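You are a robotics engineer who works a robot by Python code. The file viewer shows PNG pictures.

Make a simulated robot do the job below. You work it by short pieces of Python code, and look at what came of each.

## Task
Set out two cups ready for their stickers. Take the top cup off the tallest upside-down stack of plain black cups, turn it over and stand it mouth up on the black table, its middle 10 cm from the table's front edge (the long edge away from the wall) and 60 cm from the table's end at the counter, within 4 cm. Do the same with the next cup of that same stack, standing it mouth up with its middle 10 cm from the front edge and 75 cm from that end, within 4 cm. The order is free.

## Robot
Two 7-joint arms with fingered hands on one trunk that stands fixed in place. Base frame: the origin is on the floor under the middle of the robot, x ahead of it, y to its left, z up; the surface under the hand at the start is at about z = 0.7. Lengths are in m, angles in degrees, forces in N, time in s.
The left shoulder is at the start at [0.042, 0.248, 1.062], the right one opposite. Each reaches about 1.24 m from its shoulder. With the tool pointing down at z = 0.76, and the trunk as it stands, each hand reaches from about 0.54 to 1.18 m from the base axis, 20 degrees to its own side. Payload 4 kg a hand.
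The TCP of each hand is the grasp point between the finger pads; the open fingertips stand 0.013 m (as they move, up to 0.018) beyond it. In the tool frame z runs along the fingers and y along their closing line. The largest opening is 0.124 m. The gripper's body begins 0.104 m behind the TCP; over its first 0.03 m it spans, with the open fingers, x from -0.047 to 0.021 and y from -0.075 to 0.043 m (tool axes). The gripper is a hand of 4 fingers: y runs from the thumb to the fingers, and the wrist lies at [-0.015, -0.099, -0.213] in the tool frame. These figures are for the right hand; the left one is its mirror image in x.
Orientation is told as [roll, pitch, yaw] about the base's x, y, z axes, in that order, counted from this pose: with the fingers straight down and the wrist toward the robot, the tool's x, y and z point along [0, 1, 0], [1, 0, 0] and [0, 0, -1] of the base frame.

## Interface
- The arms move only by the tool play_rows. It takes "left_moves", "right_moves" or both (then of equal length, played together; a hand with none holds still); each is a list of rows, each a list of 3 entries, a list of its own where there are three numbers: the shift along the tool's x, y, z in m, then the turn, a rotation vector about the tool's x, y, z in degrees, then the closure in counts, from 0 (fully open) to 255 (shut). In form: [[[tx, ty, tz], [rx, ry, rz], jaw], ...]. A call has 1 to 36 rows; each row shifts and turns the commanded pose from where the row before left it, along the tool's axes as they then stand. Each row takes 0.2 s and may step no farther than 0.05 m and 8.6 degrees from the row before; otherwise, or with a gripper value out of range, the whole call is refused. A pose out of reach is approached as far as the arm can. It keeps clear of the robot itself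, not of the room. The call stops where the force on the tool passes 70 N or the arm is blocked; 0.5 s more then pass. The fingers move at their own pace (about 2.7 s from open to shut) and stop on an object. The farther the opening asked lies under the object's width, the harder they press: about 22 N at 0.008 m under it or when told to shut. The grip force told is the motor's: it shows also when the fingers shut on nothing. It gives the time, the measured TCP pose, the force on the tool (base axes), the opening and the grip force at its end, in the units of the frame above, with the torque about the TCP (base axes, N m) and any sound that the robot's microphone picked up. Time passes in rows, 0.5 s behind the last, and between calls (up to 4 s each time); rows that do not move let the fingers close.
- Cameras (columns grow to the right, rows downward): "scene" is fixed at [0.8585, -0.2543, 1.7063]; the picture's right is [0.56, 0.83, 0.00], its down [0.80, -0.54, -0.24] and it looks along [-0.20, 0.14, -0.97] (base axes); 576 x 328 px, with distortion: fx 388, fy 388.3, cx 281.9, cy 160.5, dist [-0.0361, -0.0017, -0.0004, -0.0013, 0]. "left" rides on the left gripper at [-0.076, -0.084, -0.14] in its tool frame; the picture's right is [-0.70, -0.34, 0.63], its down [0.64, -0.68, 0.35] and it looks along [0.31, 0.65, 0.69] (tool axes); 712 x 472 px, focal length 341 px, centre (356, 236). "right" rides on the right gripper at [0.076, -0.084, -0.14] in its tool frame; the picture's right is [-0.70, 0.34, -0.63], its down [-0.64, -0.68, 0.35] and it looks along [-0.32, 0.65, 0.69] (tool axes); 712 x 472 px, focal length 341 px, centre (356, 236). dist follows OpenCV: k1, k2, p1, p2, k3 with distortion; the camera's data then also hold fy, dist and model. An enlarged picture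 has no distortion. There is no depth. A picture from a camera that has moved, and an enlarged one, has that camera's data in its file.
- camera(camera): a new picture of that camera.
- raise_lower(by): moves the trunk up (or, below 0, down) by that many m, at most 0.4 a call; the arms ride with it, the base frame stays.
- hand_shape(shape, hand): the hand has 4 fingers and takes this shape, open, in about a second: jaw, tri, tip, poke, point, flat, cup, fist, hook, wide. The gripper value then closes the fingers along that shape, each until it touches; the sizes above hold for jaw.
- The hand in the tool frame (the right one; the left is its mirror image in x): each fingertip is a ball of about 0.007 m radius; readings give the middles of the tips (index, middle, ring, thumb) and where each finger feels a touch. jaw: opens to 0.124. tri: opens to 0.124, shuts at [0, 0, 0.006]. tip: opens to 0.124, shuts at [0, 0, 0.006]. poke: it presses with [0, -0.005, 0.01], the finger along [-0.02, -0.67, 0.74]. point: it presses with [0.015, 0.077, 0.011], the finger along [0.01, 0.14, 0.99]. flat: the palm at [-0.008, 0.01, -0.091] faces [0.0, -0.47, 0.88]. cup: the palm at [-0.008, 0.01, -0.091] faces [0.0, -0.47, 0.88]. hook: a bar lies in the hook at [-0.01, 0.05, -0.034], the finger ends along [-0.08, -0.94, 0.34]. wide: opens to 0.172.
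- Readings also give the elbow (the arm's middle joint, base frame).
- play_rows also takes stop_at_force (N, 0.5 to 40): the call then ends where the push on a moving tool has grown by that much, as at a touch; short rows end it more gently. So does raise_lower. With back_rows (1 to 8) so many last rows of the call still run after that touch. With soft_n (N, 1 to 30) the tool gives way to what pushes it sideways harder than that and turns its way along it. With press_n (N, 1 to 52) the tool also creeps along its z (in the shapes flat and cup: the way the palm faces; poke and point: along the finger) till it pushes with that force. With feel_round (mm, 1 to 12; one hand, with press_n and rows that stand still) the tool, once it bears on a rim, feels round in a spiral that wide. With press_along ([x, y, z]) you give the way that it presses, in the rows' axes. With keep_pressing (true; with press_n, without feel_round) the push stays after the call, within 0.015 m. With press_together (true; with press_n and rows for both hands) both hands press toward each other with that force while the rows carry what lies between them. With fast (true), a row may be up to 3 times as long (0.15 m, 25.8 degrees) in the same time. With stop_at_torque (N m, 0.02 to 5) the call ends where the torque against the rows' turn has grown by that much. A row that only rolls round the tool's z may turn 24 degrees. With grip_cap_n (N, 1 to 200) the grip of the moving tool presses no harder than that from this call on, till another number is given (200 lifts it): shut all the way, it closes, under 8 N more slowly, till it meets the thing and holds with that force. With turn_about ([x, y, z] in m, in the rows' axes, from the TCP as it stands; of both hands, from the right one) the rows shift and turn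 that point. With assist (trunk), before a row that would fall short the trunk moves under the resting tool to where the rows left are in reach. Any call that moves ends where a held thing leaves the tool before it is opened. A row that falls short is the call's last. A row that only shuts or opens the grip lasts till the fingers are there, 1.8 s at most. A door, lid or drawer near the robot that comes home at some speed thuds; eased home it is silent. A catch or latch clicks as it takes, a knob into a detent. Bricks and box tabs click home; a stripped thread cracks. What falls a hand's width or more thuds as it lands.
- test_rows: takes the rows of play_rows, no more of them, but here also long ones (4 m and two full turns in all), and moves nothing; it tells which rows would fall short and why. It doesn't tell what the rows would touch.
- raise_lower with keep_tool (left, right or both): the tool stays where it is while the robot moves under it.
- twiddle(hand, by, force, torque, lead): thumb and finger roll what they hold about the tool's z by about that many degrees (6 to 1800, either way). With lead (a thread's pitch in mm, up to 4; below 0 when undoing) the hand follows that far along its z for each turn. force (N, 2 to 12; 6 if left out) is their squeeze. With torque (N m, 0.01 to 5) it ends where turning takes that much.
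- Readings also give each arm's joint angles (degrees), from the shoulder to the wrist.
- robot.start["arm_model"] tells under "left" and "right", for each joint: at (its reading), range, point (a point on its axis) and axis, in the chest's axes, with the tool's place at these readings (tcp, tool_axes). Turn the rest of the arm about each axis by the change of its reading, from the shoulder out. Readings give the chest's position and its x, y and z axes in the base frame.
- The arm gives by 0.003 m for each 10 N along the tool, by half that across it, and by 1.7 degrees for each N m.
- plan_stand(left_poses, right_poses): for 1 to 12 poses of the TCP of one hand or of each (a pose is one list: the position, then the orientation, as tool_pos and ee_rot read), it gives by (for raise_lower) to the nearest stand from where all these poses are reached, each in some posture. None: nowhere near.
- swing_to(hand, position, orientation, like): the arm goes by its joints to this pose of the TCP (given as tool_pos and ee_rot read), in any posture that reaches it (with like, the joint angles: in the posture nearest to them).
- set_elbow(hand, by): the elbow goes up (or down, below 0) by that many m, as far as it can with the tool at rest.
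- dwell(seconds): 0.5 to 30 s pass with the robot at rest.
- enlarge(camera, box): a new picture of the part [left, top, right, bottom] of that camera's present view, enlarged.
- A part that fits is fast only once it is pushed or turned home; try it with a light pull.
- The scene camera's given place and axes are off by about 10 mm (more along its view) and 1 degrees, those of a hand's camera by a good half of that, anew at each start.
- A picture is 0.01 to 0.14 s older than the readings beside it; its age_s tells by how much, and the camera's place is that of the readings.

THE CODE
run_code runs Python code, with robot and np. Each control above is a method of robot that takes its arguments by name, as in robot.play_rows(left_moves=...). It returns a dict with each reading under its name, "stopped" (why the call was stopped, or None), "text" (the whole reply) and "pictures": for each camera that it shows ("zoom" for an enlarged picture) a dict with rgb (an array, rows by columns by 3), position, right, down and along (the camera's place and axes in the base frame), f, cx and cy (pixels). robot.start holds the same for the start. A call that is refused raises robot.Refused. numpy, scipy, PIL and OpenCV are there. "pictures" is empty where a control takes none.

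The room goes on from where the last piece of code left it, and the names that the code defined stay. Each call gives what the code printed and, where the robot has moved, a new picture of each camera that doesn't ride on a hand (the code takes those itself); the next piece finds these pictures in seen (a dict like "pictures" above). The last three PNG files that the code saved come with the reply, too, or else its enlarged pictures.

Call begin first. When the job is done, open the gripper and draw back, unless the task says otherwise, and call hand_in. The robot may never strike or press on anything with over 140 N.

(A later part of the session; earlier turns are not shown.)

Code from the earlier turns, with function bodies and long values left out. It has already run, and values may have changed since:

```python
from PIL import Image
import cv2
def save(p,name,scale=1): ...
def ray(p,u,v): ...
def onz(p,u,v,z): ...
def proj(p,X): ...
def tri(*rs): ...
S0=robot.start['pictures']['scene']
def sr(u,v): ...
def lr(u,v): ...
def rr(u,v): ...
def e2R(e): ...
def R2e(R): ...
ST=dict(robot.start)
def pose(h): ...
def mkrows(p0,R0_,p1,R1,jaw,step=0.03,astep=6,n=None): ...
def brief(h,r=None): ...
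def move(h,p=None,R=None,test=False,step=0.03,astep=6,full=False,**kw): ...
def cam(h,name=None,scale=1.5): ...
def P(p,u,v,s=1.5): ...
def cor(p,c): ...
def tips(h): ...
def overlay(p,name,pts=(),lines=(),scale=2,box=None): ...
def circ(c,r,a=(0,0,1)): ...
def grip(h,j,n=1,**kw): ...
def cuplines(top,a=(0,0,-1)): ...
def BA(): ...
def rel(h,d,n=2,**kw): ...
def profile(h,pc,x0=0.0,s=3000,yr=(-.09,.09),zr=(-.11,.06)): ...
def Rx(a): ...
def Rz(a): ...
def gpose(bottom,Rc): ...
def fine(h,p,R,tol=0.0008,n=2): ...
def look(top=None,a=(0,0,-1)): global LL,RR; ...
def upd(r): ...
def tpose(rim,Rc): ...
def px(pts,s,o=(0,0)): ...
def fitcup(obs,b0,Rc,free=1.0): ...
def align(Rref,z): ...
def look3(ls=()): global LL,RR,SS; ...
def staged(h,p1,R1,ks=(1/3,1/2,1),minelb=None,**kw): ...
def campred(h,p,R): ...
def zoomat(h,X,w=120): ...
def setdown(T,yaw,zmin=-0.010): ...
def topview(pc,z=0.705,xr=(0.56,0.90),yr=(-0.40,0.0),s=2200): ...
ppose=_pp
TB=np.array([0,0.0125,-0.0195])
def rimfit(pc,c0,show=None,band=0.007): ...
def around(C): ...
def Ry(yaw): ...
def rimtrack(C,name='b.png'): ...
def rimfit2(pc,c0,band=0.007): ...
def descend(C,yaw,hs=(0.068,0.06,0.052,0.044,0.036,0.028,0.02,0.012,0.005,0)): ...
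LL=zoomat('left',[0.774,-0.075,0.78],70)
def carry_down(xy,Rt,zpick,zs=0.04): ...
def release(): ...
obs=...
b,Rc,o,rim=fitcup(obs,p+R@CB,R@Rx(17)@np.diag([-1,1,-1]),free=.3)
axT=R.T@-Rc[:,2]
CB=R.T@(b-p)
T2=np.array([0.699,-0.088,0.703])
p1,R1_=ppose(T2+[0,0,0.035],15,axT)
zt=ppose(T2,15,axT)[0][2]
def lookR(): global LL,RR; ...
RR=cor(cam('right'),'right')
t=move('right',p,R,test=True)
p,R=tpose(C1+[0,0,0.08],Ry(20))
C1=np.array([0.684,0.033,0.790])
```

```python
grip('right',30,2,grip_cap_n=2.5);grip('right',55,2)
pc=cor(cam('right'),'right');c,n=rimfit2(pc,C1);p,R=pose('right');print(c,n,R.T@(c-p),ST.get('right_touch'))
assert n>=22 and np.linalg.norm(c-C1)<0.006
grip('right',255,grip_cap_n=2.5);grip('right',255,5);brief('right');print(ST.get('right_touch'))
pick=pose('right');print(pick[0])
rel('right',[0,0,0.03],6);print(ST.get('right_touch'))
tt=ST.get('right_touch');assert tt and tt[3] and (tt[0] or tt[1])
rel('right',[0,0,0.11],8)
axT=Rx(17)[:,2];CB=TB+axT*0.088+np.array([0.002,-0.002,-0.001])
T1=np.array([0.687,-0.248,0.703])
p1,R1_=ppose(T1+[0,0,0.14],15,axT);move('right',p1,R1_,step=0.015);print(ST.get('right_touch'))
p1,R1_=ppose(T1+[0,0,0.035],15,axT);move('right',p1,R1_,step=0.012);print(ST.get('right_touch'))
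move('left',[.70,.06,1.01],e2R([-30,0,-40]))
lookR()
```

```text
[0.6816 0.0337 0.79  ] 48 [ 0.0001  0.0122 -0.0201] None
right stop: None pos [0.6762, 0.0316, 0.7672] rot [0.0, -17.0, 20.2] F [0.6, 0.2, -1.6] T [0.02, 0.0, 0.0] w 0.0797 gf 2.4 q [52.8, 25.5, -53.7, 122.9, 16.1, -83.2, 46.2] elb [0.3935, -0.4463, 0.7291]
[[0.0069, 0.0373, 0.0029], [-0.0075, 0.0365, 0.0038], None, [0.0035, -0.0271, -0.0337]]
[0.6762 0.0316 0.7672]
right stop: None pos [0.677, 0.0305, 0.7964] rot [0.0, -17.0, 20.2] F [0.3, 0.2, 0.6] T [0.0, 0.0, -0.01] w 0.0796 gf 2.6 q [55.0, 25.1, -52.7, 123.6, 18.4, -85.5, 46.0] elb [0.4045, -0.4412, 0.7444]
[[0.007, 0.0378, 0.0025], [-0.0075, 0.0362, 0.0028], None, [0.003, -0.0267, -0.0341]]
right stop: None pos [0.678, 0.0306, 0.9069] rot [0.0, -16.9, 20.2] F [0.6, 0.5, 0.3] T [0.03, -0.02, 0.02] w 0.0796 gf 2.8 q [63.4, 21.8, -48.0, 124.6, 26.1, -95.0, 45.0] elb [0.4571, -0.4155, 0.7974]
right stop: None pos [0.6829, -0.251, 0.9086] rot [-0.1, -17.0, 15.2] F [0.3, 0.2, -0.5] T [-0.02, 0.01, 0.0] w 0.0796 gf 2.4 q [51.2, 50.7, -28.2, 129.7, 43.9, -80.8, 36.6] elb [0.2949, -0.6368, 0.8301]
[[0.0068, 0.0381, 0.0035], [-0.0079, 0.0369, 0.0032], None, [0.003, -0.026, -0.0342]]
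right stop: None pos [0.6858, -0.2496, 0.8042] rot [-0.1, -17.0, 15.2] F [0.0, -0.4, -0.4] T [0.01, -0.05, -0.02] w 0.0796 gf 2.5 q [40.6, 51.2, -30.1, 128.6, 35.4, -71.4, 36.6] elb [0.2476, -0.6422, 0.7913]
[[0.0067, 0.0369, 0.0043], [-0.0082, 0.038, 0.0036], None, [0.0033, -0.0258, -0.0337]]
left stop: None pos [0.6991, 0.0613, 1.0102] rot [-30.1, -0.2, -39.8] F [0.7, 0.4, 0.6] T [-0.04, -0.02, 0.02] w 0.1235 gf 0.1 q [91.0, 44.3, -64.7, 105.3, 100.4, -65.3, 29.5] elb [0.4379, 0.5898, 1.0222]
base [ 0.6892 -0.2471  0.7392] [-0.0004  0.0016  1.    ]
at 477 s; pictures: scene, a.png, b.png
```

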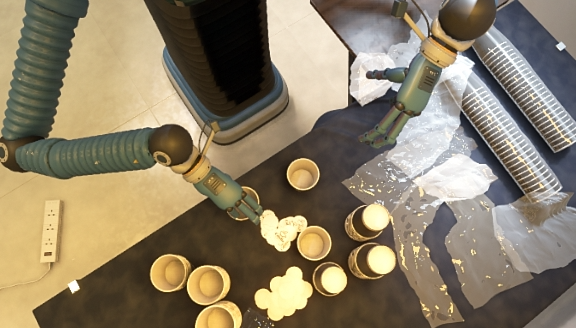

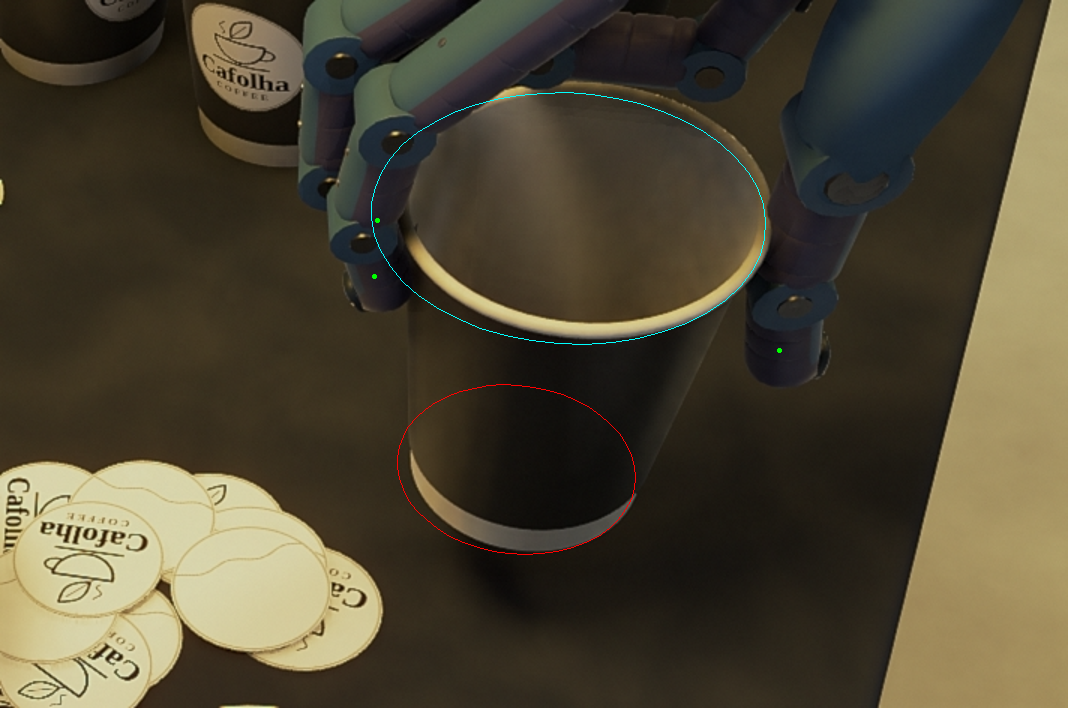

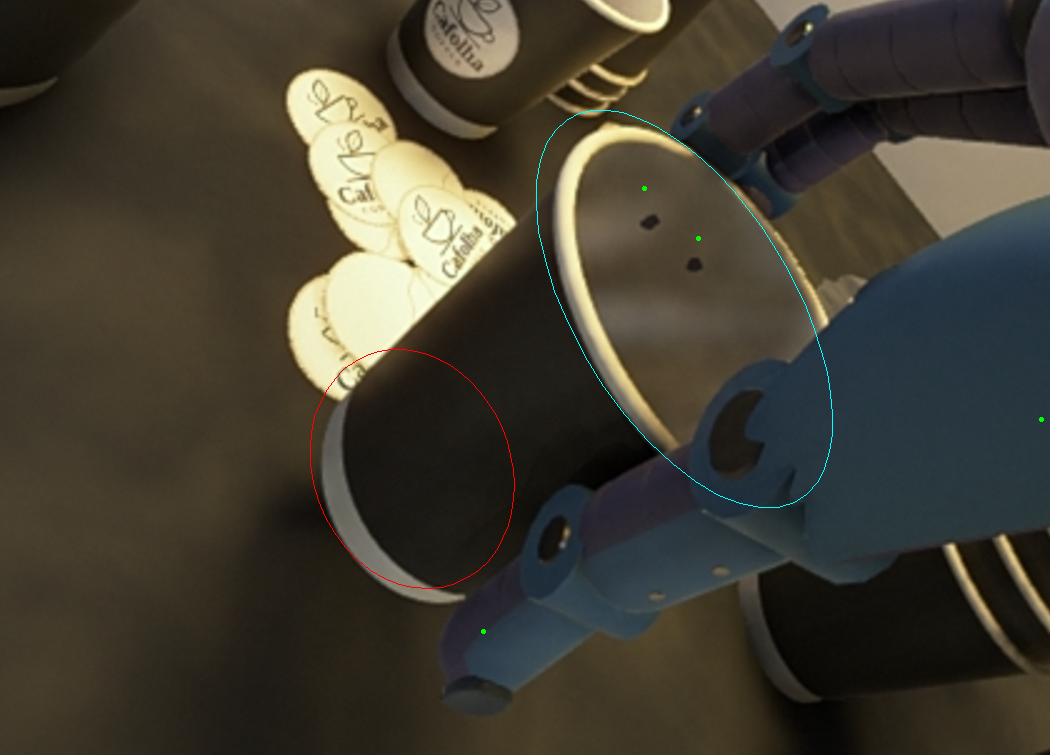

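```python
carry_down((0.690,-0.2455),R1_,pick[0][2]-0.001,0.025)
lookR()
```

```text
right stop: None pos [0.6865, -0.2484, 0.7913] rot [-0.1, -17.0, 14.7] F [0.3, -0.1, 0.3] T [0.0, -0.01, 0.0] w 0.0796 gf 3.0 q [39.9, 51.1, -30.8, 128.3, 33.8, -70.6, 37.4] elb [0.2422, -0.64, 0.7865]
right stop: None pos [0.6871, -0.2487, 0.7727] rot [0.2, -17.2, 15.1] F [0.2, 0.1, 0.0] T [0.01, -0.03, 0.01] w 0.0796 gf 2.7 q [37.9, 51.1, -31.0, 127.7, 32.7, -68.0, 37.1] elb [0.2357, -0.6422, 0.7819]
[0.6865, -0.248, 0.7696] [0.15, -0.17, -0.15] [[0.0076, 0.0368, 0.0031], [-0.0085, 0.0372, 0.0031], None, [0.0028, -0.026, -0.0342]]
[0.6872, -0.2495, 0.7679] [0.02, 0.28, 0.2] [[0.0076, 0.0371, 0.0025], [-0.0074, 0.0371, 0.0024], None, [0.0034, -0.0261, -0.0341]]
[0.685, -0.249, 0.7662] [0.07, -0.04, -0.02] [[0.0073, 0.0445, -0.0077], [-0.0098, 0.0374, 0.0016], None, [0.0029, -0.0216, -0.034]]
base [ 0.6887 -0.2455  0.7009] [-0.005  -0.0083  1.    ]
at 484 s; pictures: scene, a.png, b.png
```

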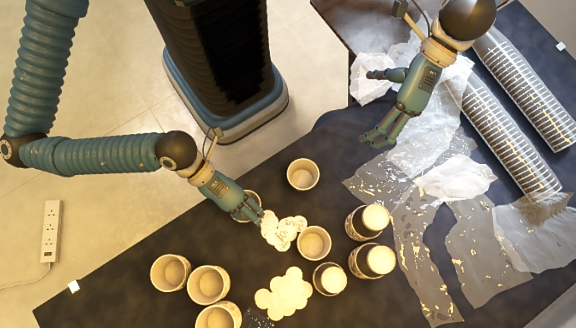

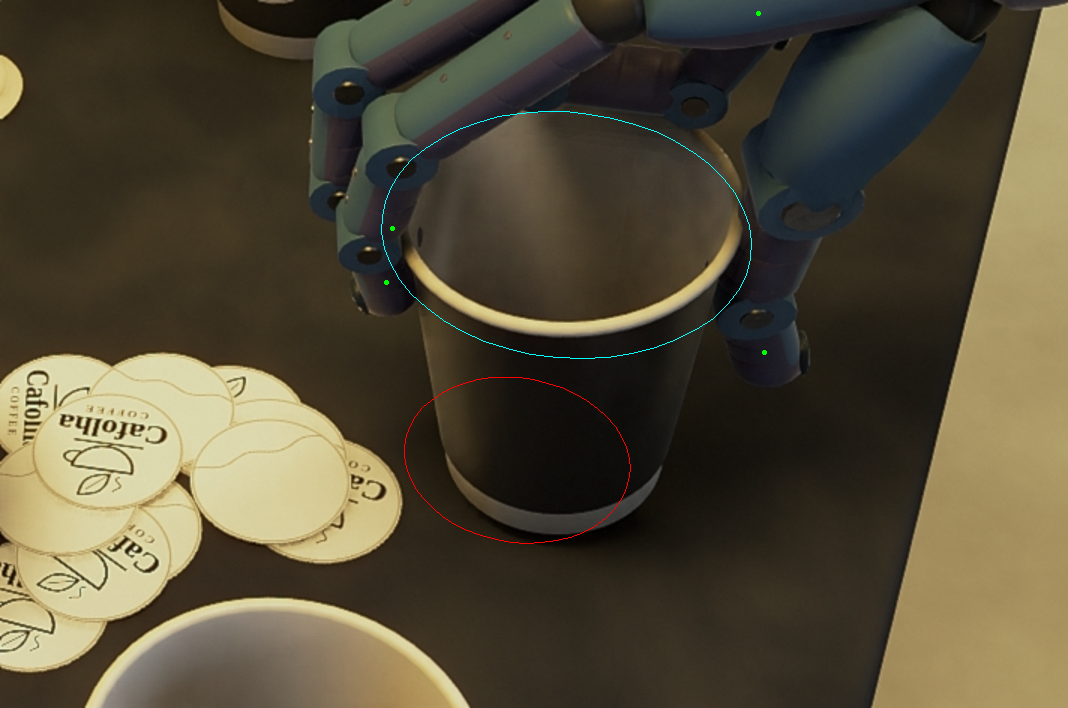

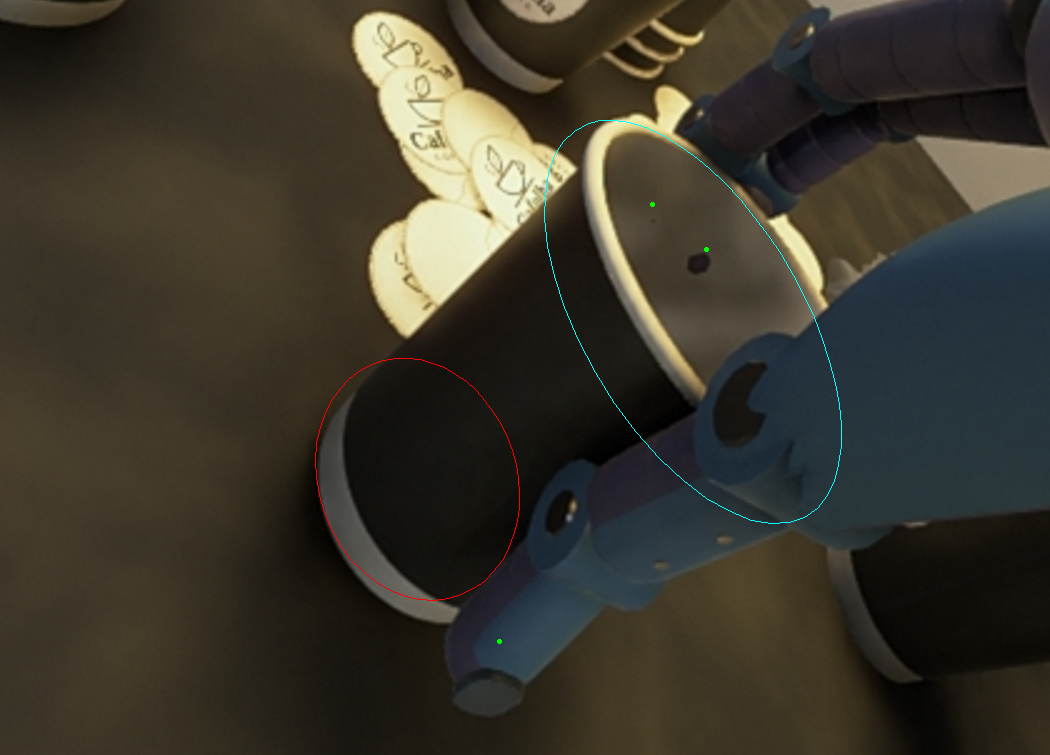

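```python
p,R=pose('right')
obs=[(LL,'rim',px([(408,258),(450,305),(510,330),(570,336),(640,325),(705,288),(741,225),(735,170),(700,130)],1.5)),
(LL,'bot',px([(447,472),(470,505),(510,527),(560,534),(610,523),(645,500),(660,478)],1.5)),
(RR,'rim',px([(583,185),(595,135),(622,117),(680,138),(750,205),(825,305),(600,265),(640,335),(692,402)],2.5,(100,170))),
(RR,'bot',px([(319,485),(330,430),(333,545),(370,593),(410,617),(445,623)],2.5,(100,170)))]
b,Rc,o,rim=fitcup(obs,p+R@CB,R@Rx(17)@np.diag([-1,1,-1]),free=.3)
axT=R.T@-Rc[:,2];CB=R.T@(b-p);print(axT,CB,'tilt',np.degrees(np.arccos(Rc[2,2])))
rel('right',[0,0,0.015],4);print(ST.get('right_touch'))
p1,R1_=ppose(T1+[0,0,0.018],15,axT);move('right',p1,R1_,step=0.005,astep=2);print(ST.get('right_touch'))
lookR()
```

```text
rms 0.9287336997803286 base [ 0.6813 -0.2481  0.7059] axis [0.0852 0.     0.9964] rim [ 0.6889 -0.2481  0.7942] oval [0.0008 0.0019] dim [0.0279 0.0391 0.0886]
[ 0.0155 -0.3765  0.9263] [ 0.0014 -0.0212  0.0565] tilt 4.8894896240148285
right stop: None pos [0.6863, -0.2494, 0.7809] rot [0.4, -17.4, 15.1] F [0.2, -0.6, -0.6] T [0.03, 0.0, -0.01] w 0.079 gf 2.7 q [38.5, 51.1, -30.7, 128.0, 33.3, -68.9, 37.1] elb [0.2356, -0.6401, 0.782]
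[[0.0071, 0.0431, -0.0079], [-0.0092, 0.0371, 0.0018], None, [0.0038, -0.0218, -0.0316]]
right stop: None pos [0.6849, -0.2468, 0.7809] rot [-1.0, -22.1, 15.2] F [0.6, 0.7, 0.8] T [0.02, -0.01, 0.0] w 0.0789 gf 2.7 q [35.7, 51.4, -29.9, 129.7, 27.8, -65.5, 38.4] elb [0.2231, -0.6412, 0.7739]
[[0.007, 0.0431, -0.0083], [-0.0087, 0.0371, 0.0015], None, [0.0026, -0.0221, -0.0334]]
base [ 0.6864 -0.246   0.7205] [0.0002 0.0007 1.    ]
at 486 s; pictures: scene, a.png, b.png
```

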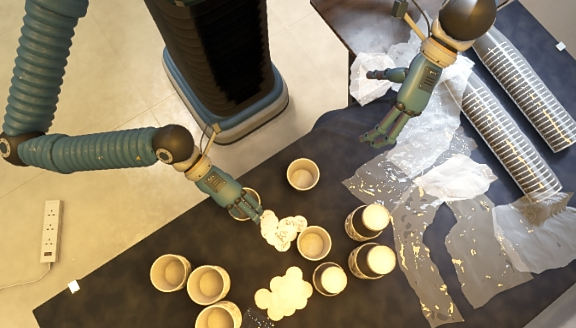

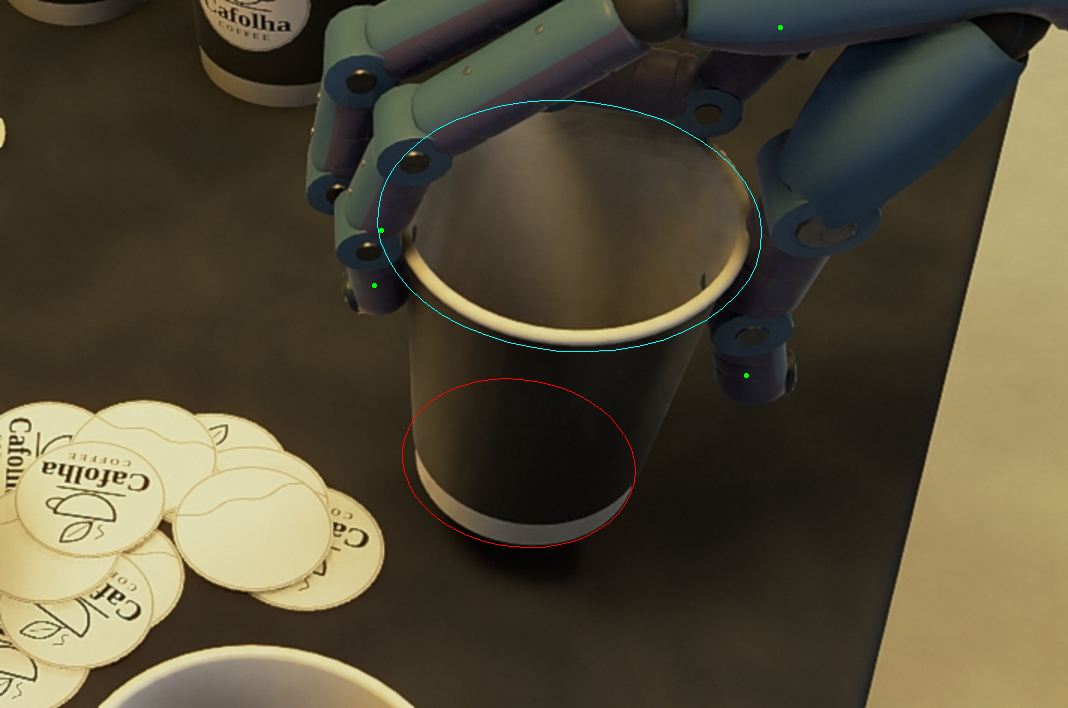

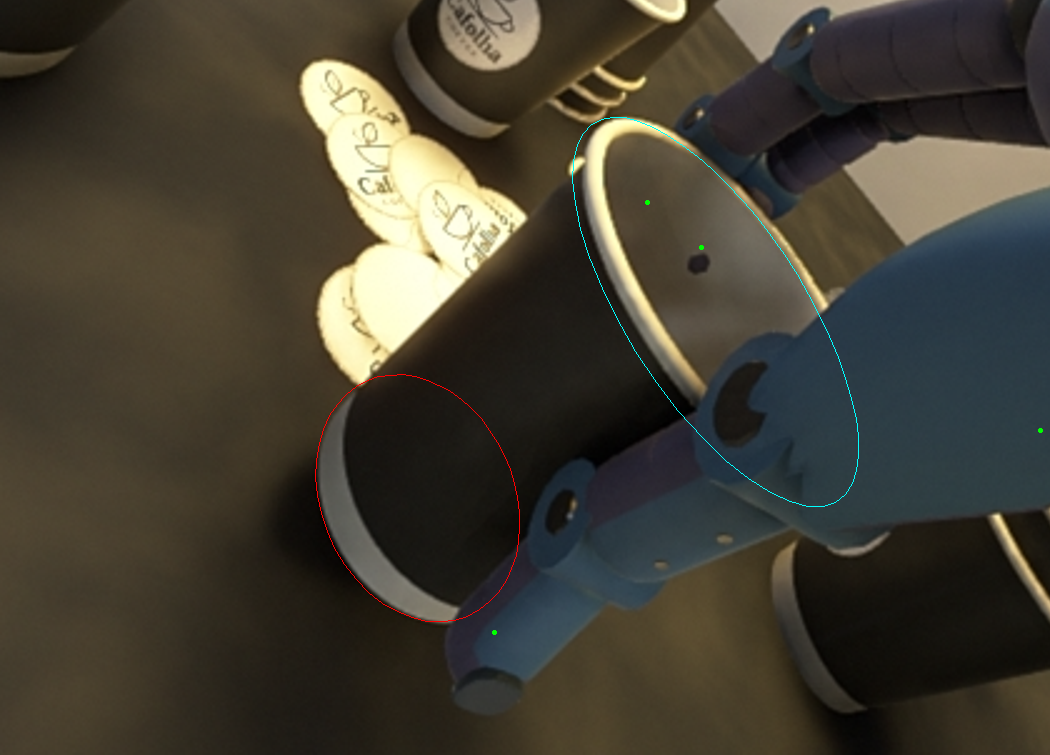

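```python
carry_down((0.688,-0.247),R1_,0.7632,0.014)
lookR();import shutil;shutil.copy('a.png','c.png')
release()
RR=cor(cam('right'),'right');C1=rimfit(RR,np.array([0.687,-0.248,0.791]),'b.png')
LL=zoomat('left',[0.69,-0.2,0.75],120);overlay(LL,'a.png',[],cuplines([0.687,-0.248,0.703],(0,0,1))+cuplines([0.70,-0.087,0.703],(0,0,1)),1.5)
```

```text
right stop: None pos [0.6874, -0.2483, 0.7773] rot [-1.0, -22.1, 15.2] F [0.4, -0.3, 0.5] T [0.01, -0.01, 0.04] w 0.0789 gf 2.6 q [35.4, 51.3, -29.9, 129.3, 27.6, -64.9, 38.3] elb [0.2219, -0.6417, 0.7732]
right stop: None pos [0.6859, -0.2485, 0.7684] rot [-1.0, -22.1, 15.2] F [0.8, -0.4, -0.3] T [0.01, 0.04, 0.0] w 0.0789 gf 2.7 q [34.6, 51.3, -30.0, 129.1, 26.8, -64.2, 38.4] elb [0.2157, -0.6438, 0.7715]
[0.6863, -0.2493, 0.767] [-0.02, -0.13, -0.13] [[0.0075, 0.0428, -0.0076], [-0.0093, 0.0366, 0.0019], None, [0.0031, -0.0222, -0.0332]]
[0.6858, -0.248, 0.7652] [0.12, -0.11, -0.16] [[0.0081, 0.043, -0.0083], [-0.0092, 0.0374, 0.0018], None, [0.0023, -0.0216, -0.0335]]
[0.6858, -0.2489, 0.7631] [0.24, -0.13, -0.09] [[0.0072, 0.0434, -0.0079], [-0.0086, 0.0366, 0.0021], None, [0.0026, -0.0217, -0.0334]]
base [ 0.6873 -0.2481  0.7027] [0.0002 0.0007 1.    ]
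0.1132 None
right stop: None pos [0.6871, -0.248, 0.7921] rot [-1.0, -22.1, 15.2] F [-0.6, 0.1, 0.0] T [-0.01, 0.01, -0.01] w 0.1132 gf 0.0 q [37.3, 51.7, -30.2, 129.8, 28.8, -66.3, 38.6] elb [0.2292, -0.6438, 0.7807]
right stop: None pos [0.686, -0.2478, 0.8519] rot [-1.0, -22.1, 15.2] F [-0.3, 0.7, -0.5] T [0.0, 0.01, -0.01] w 0.1132 gf 0.2 q [43.0, 51.4, -28.8, 131.1, 34.0, -72.0, 38.0] elb [0.2583, -0.6452, 0.8005]
rim [ 0.6914 -0.2459  0.791 ] r 0.03954345173946126 n 61
at 498 s; pictures: scene, c.png, b.png, a.png
```

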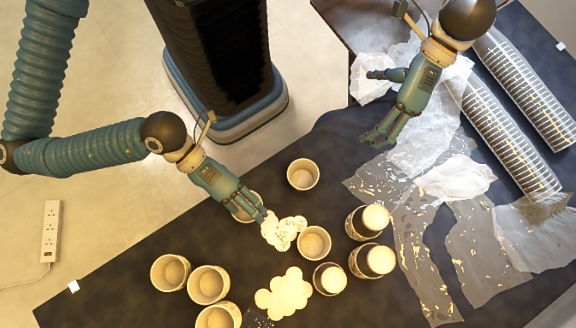

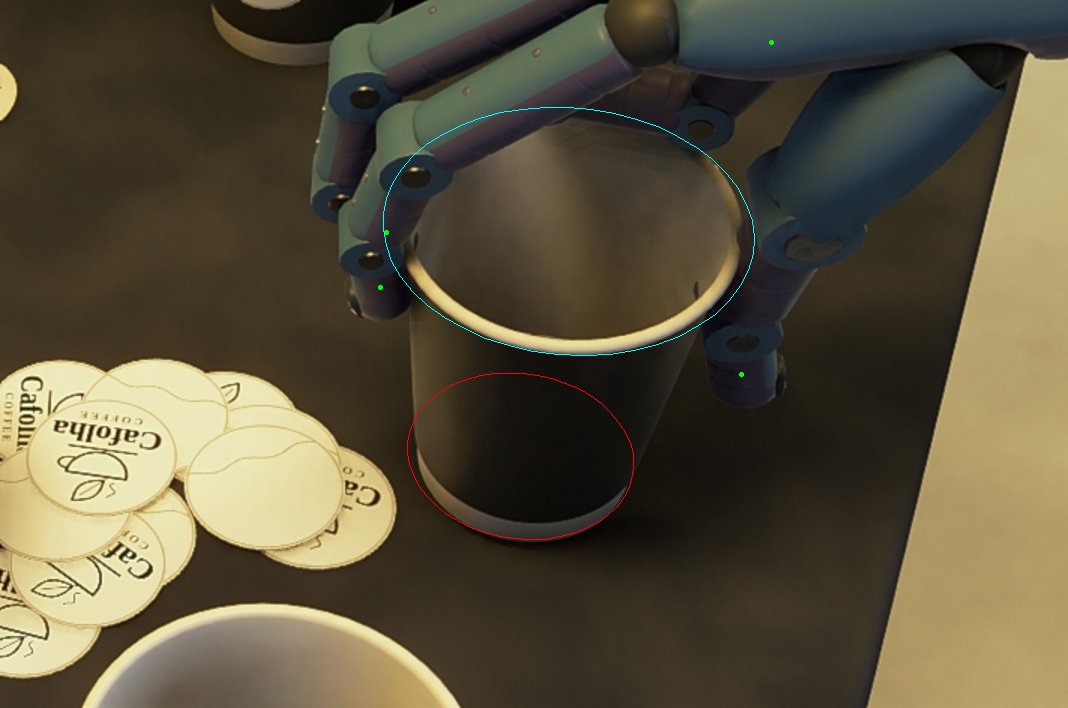

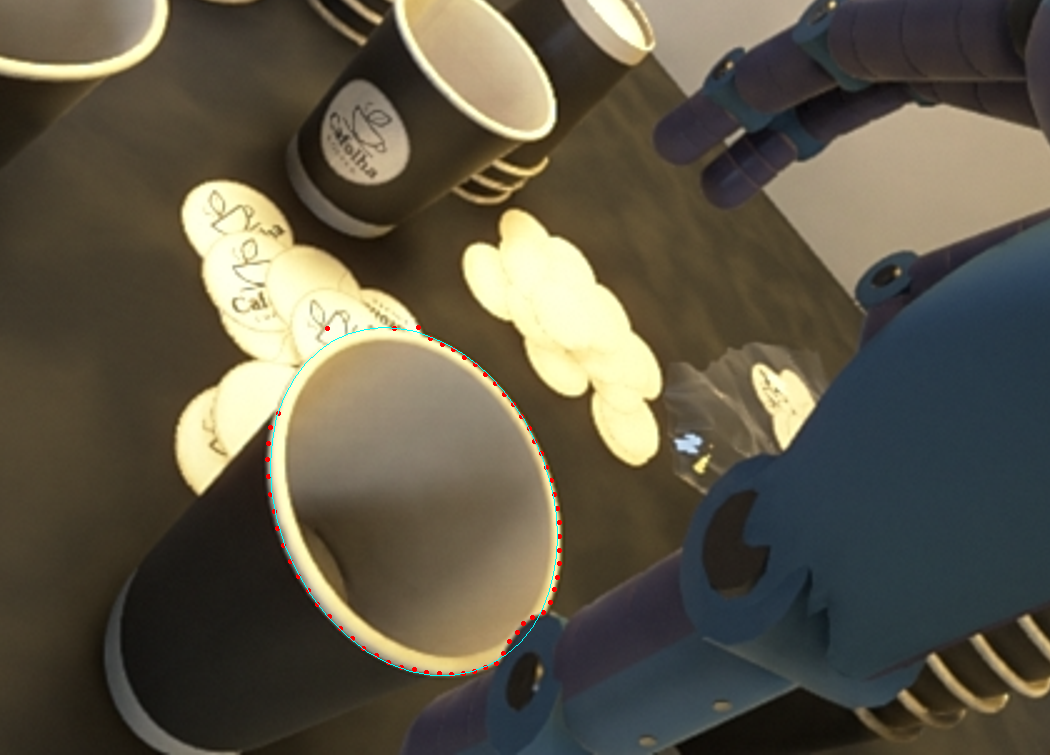

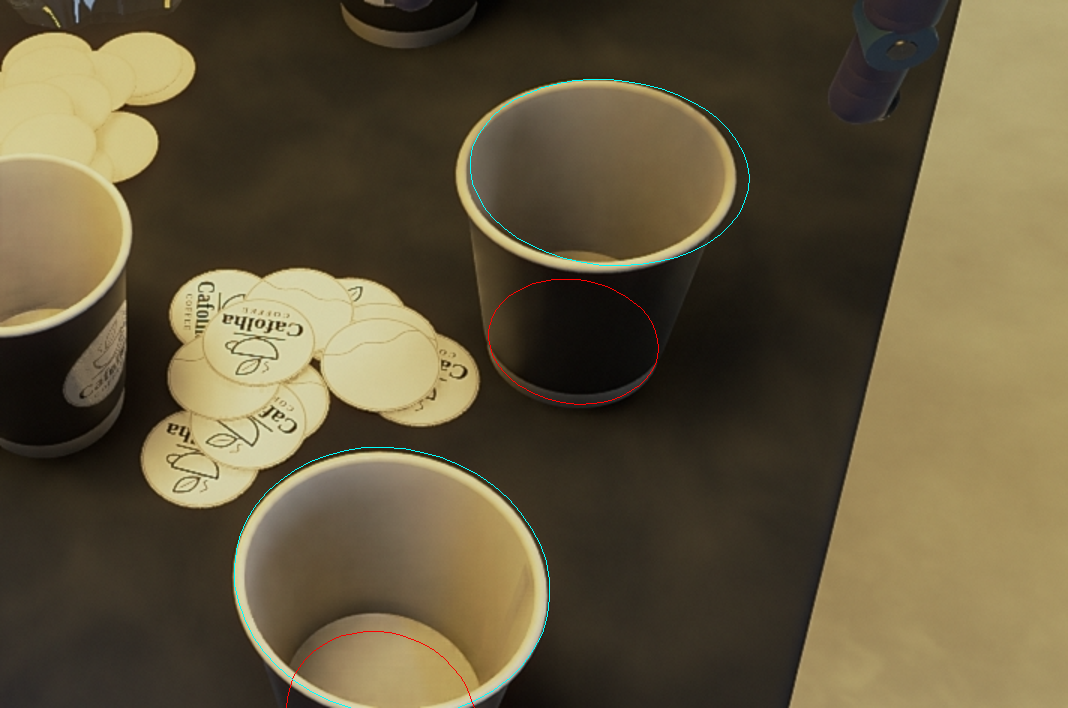

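```python
rel('right',[0,0,0.17],8)
move('right',[0.60,-0.43,1.07],e2R([0,0,10]))
move('left',[0.78,0.20,1.08],e2R([-10,0,-15]))
grip('right',0);grip('left',0)
Za=robot.enlarge(camera='scene',box=[215,145,405,305])['pictures']['zoom']
upd(robot.dwell(seconds=10))
Zb=robot.enlarge(camera='scene',box=[215,145,405,305])['pictures']['zoom'];save(Zb,'c.png',2)
d=np.abs(cv2.GaussianBlur(Za['rgb'].astype(np.float32),(5,5),0)-cv2.GaussianBlur(Zb['rgb'].astype(np.float32),(5,5),0)).mean(2);print('change around cups',d[20:160,115:310].max())
Zc=cor(Zb,'scene');Sc=cor(cam('scene','a.png',2.5),'scene')
c=onz(Sc,81/2.5-.3,776/2.5-.3,.703);e=onz(Sc,770/2.5-.3,332/2.5-.3,.703);u=(e-c)/np.linalg.norm(e-c);v=np.cross(u,[0,0,1])
for n,g in(('top cup',[0.692,-0.247,0.791]),('next cup',[0.703,-0.088,0.791])):
    a,k=rimfit2(Zc,np.array(g));print(n,a,k,'from end %.3f from front %.3f'%((a-c)@u,(a-c)@v))
Image.fromarray(np.vstack([S0['rgb'],Sc['rgb']]).astype(np.uint8)).resize((1008,1148)).save('b.png')
```

```text
right stop: None pos [0.6868, -0.2463, 1.0221] rot [-1.1, -21.8, 15.2] F [-0.1, 0.3, 0.8] T [-0.01, -0.04, 0.04] w 0.1132 gf 0.2 q [62.2, 48.3, -26.7, 129.3, 47.6, -87.0, 36.7] elb [0.349, -0.6258, 0.8749]
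right stop: None pos [0.5994, -0.4304, 1.0707] rot [-0.2, -0.4, 10.6] F [-0.5, -0.6, 0.4] T [0.01, 0.01, 0.0] w 0.1132 gf 0.1 q [65.1, 65.4, -17.6, 121.8, 76.4, -100.7, 29.8] elb [0.2497, -0.7155, 0.9652]
left stop: None pos [0.7795, 0.2, 1.0808] rot [-10.3, -0.1, -15.2] F [-1.0, -0.2, 0.3] T [-0.02, -0.03, -0.02] w 0.1235 gf 0.0 q [102.6, 49.0, -69.5, 101.5, 81.4, -77.4, 41.5] elb [0.4064, 0.619, 1.1039]
change around cups 1.21875
top cup [ 0.692  -0.2475  0.791 ] 71 from end 0.591 from front 0.093
next cup [ 0.703  -0.0884  0.791 ] 73 from end 0.750 from front 0.104
at 516 s; pictures: scene, c.png, a.png, b.png
```

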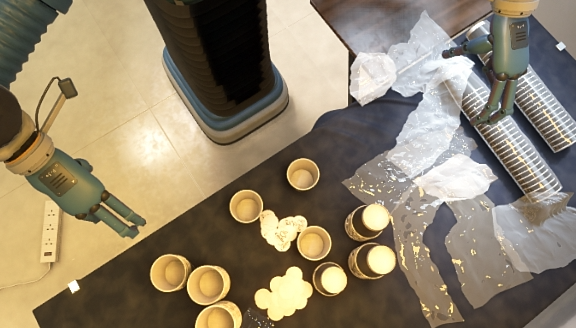

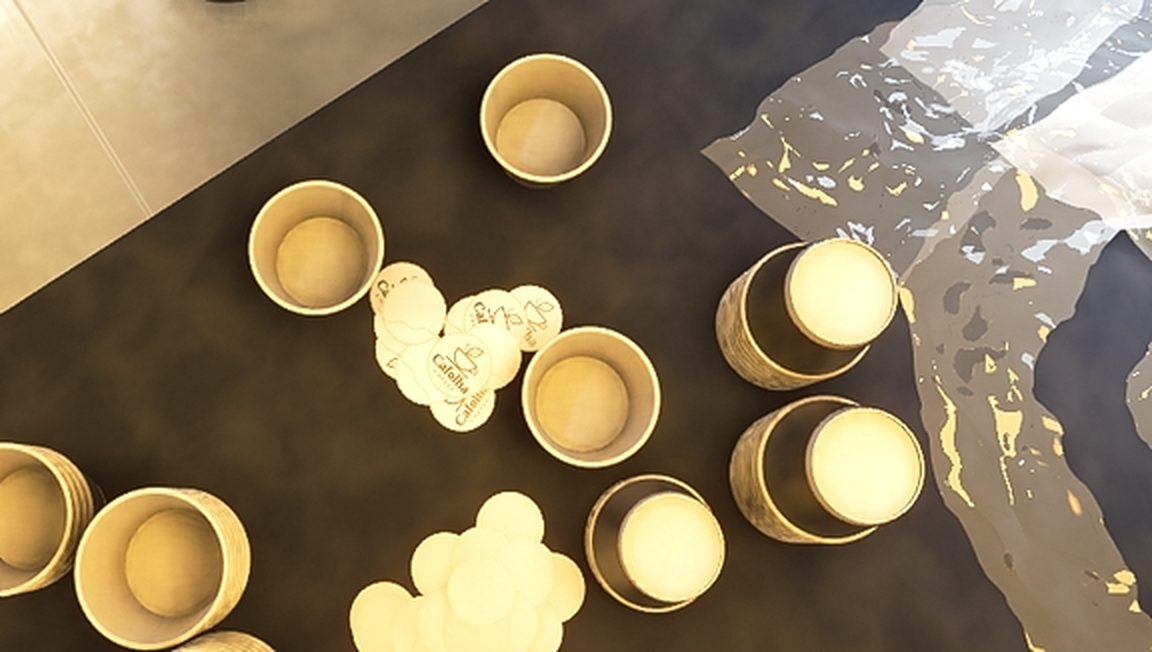

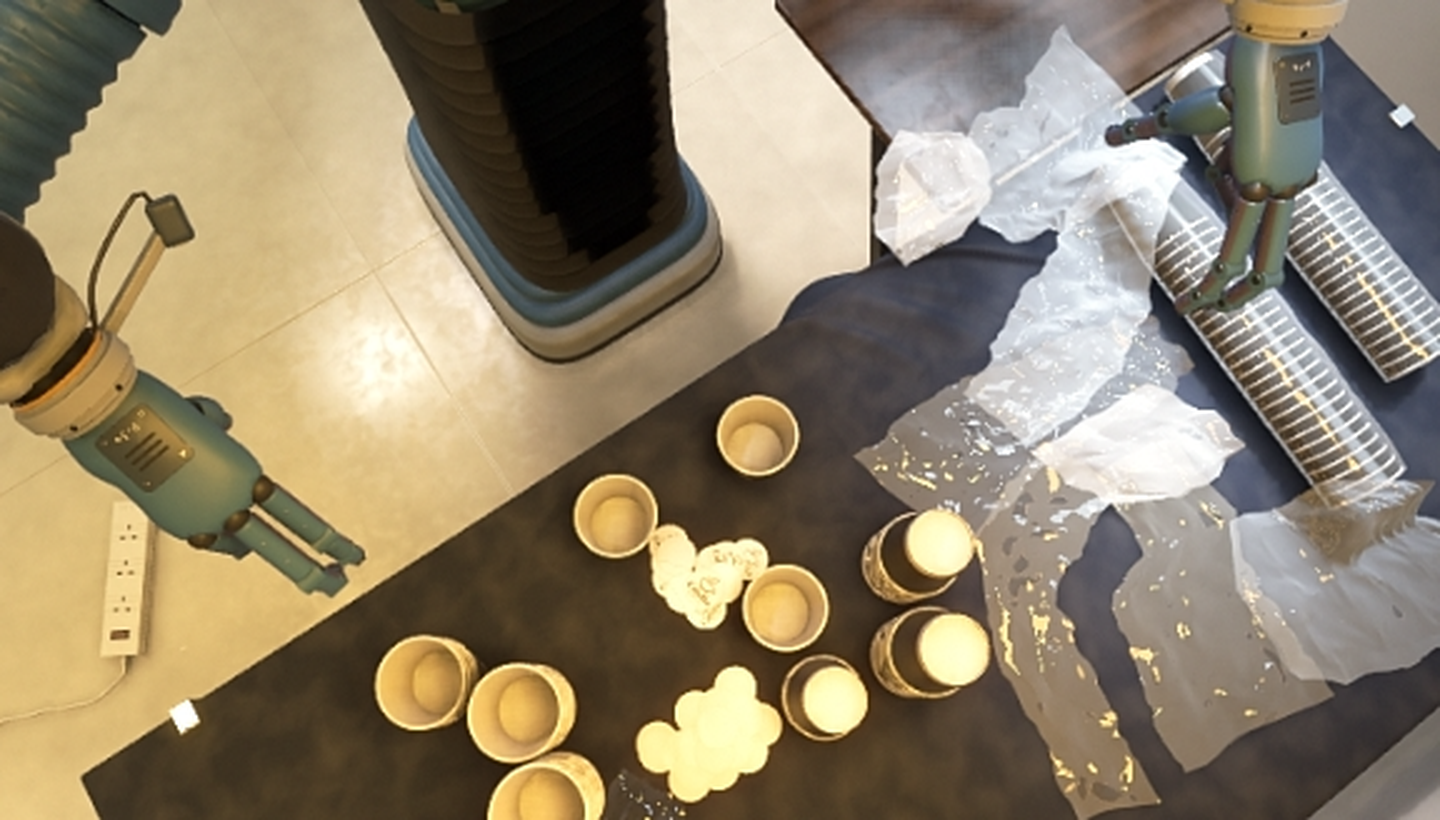

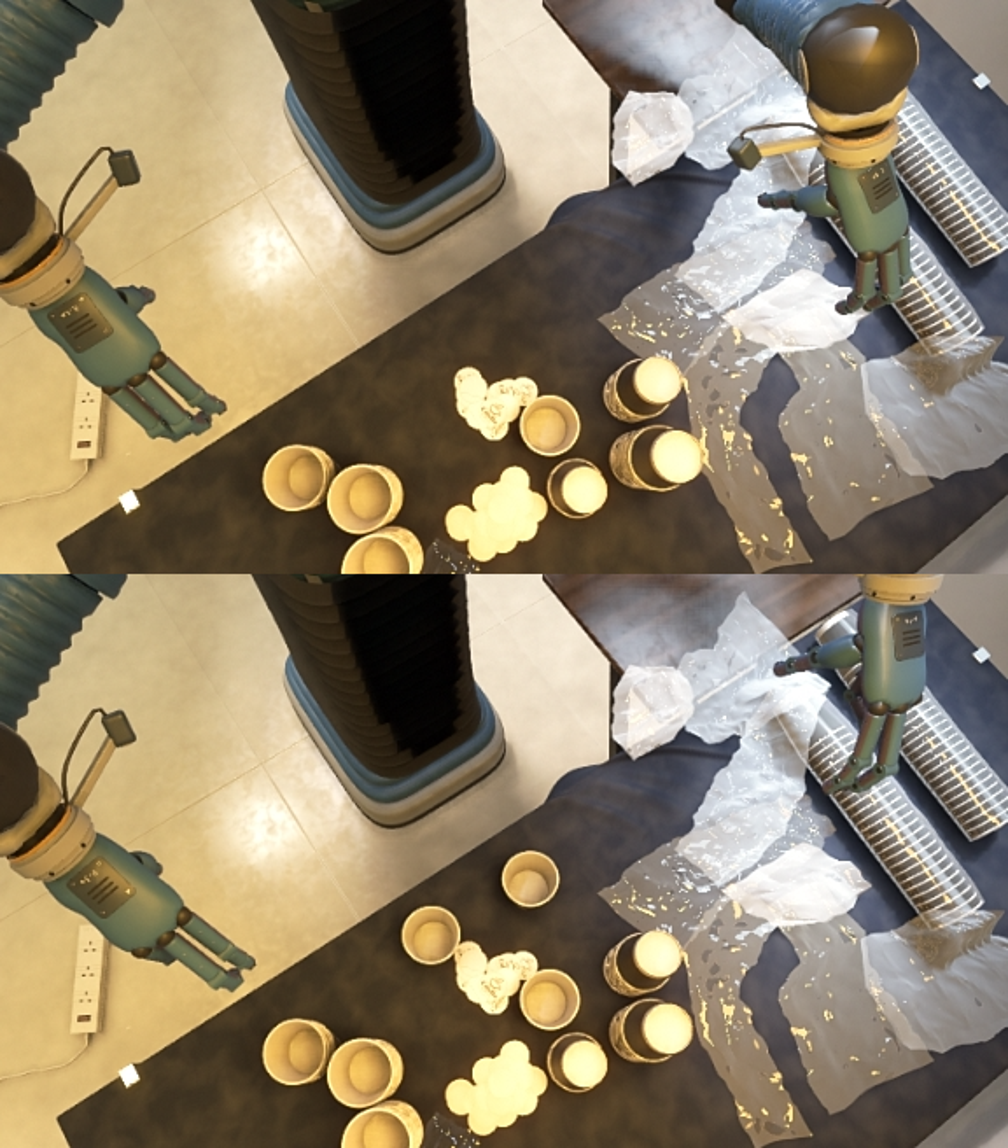

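Request:
hand_in()

```text
Handed in.
```

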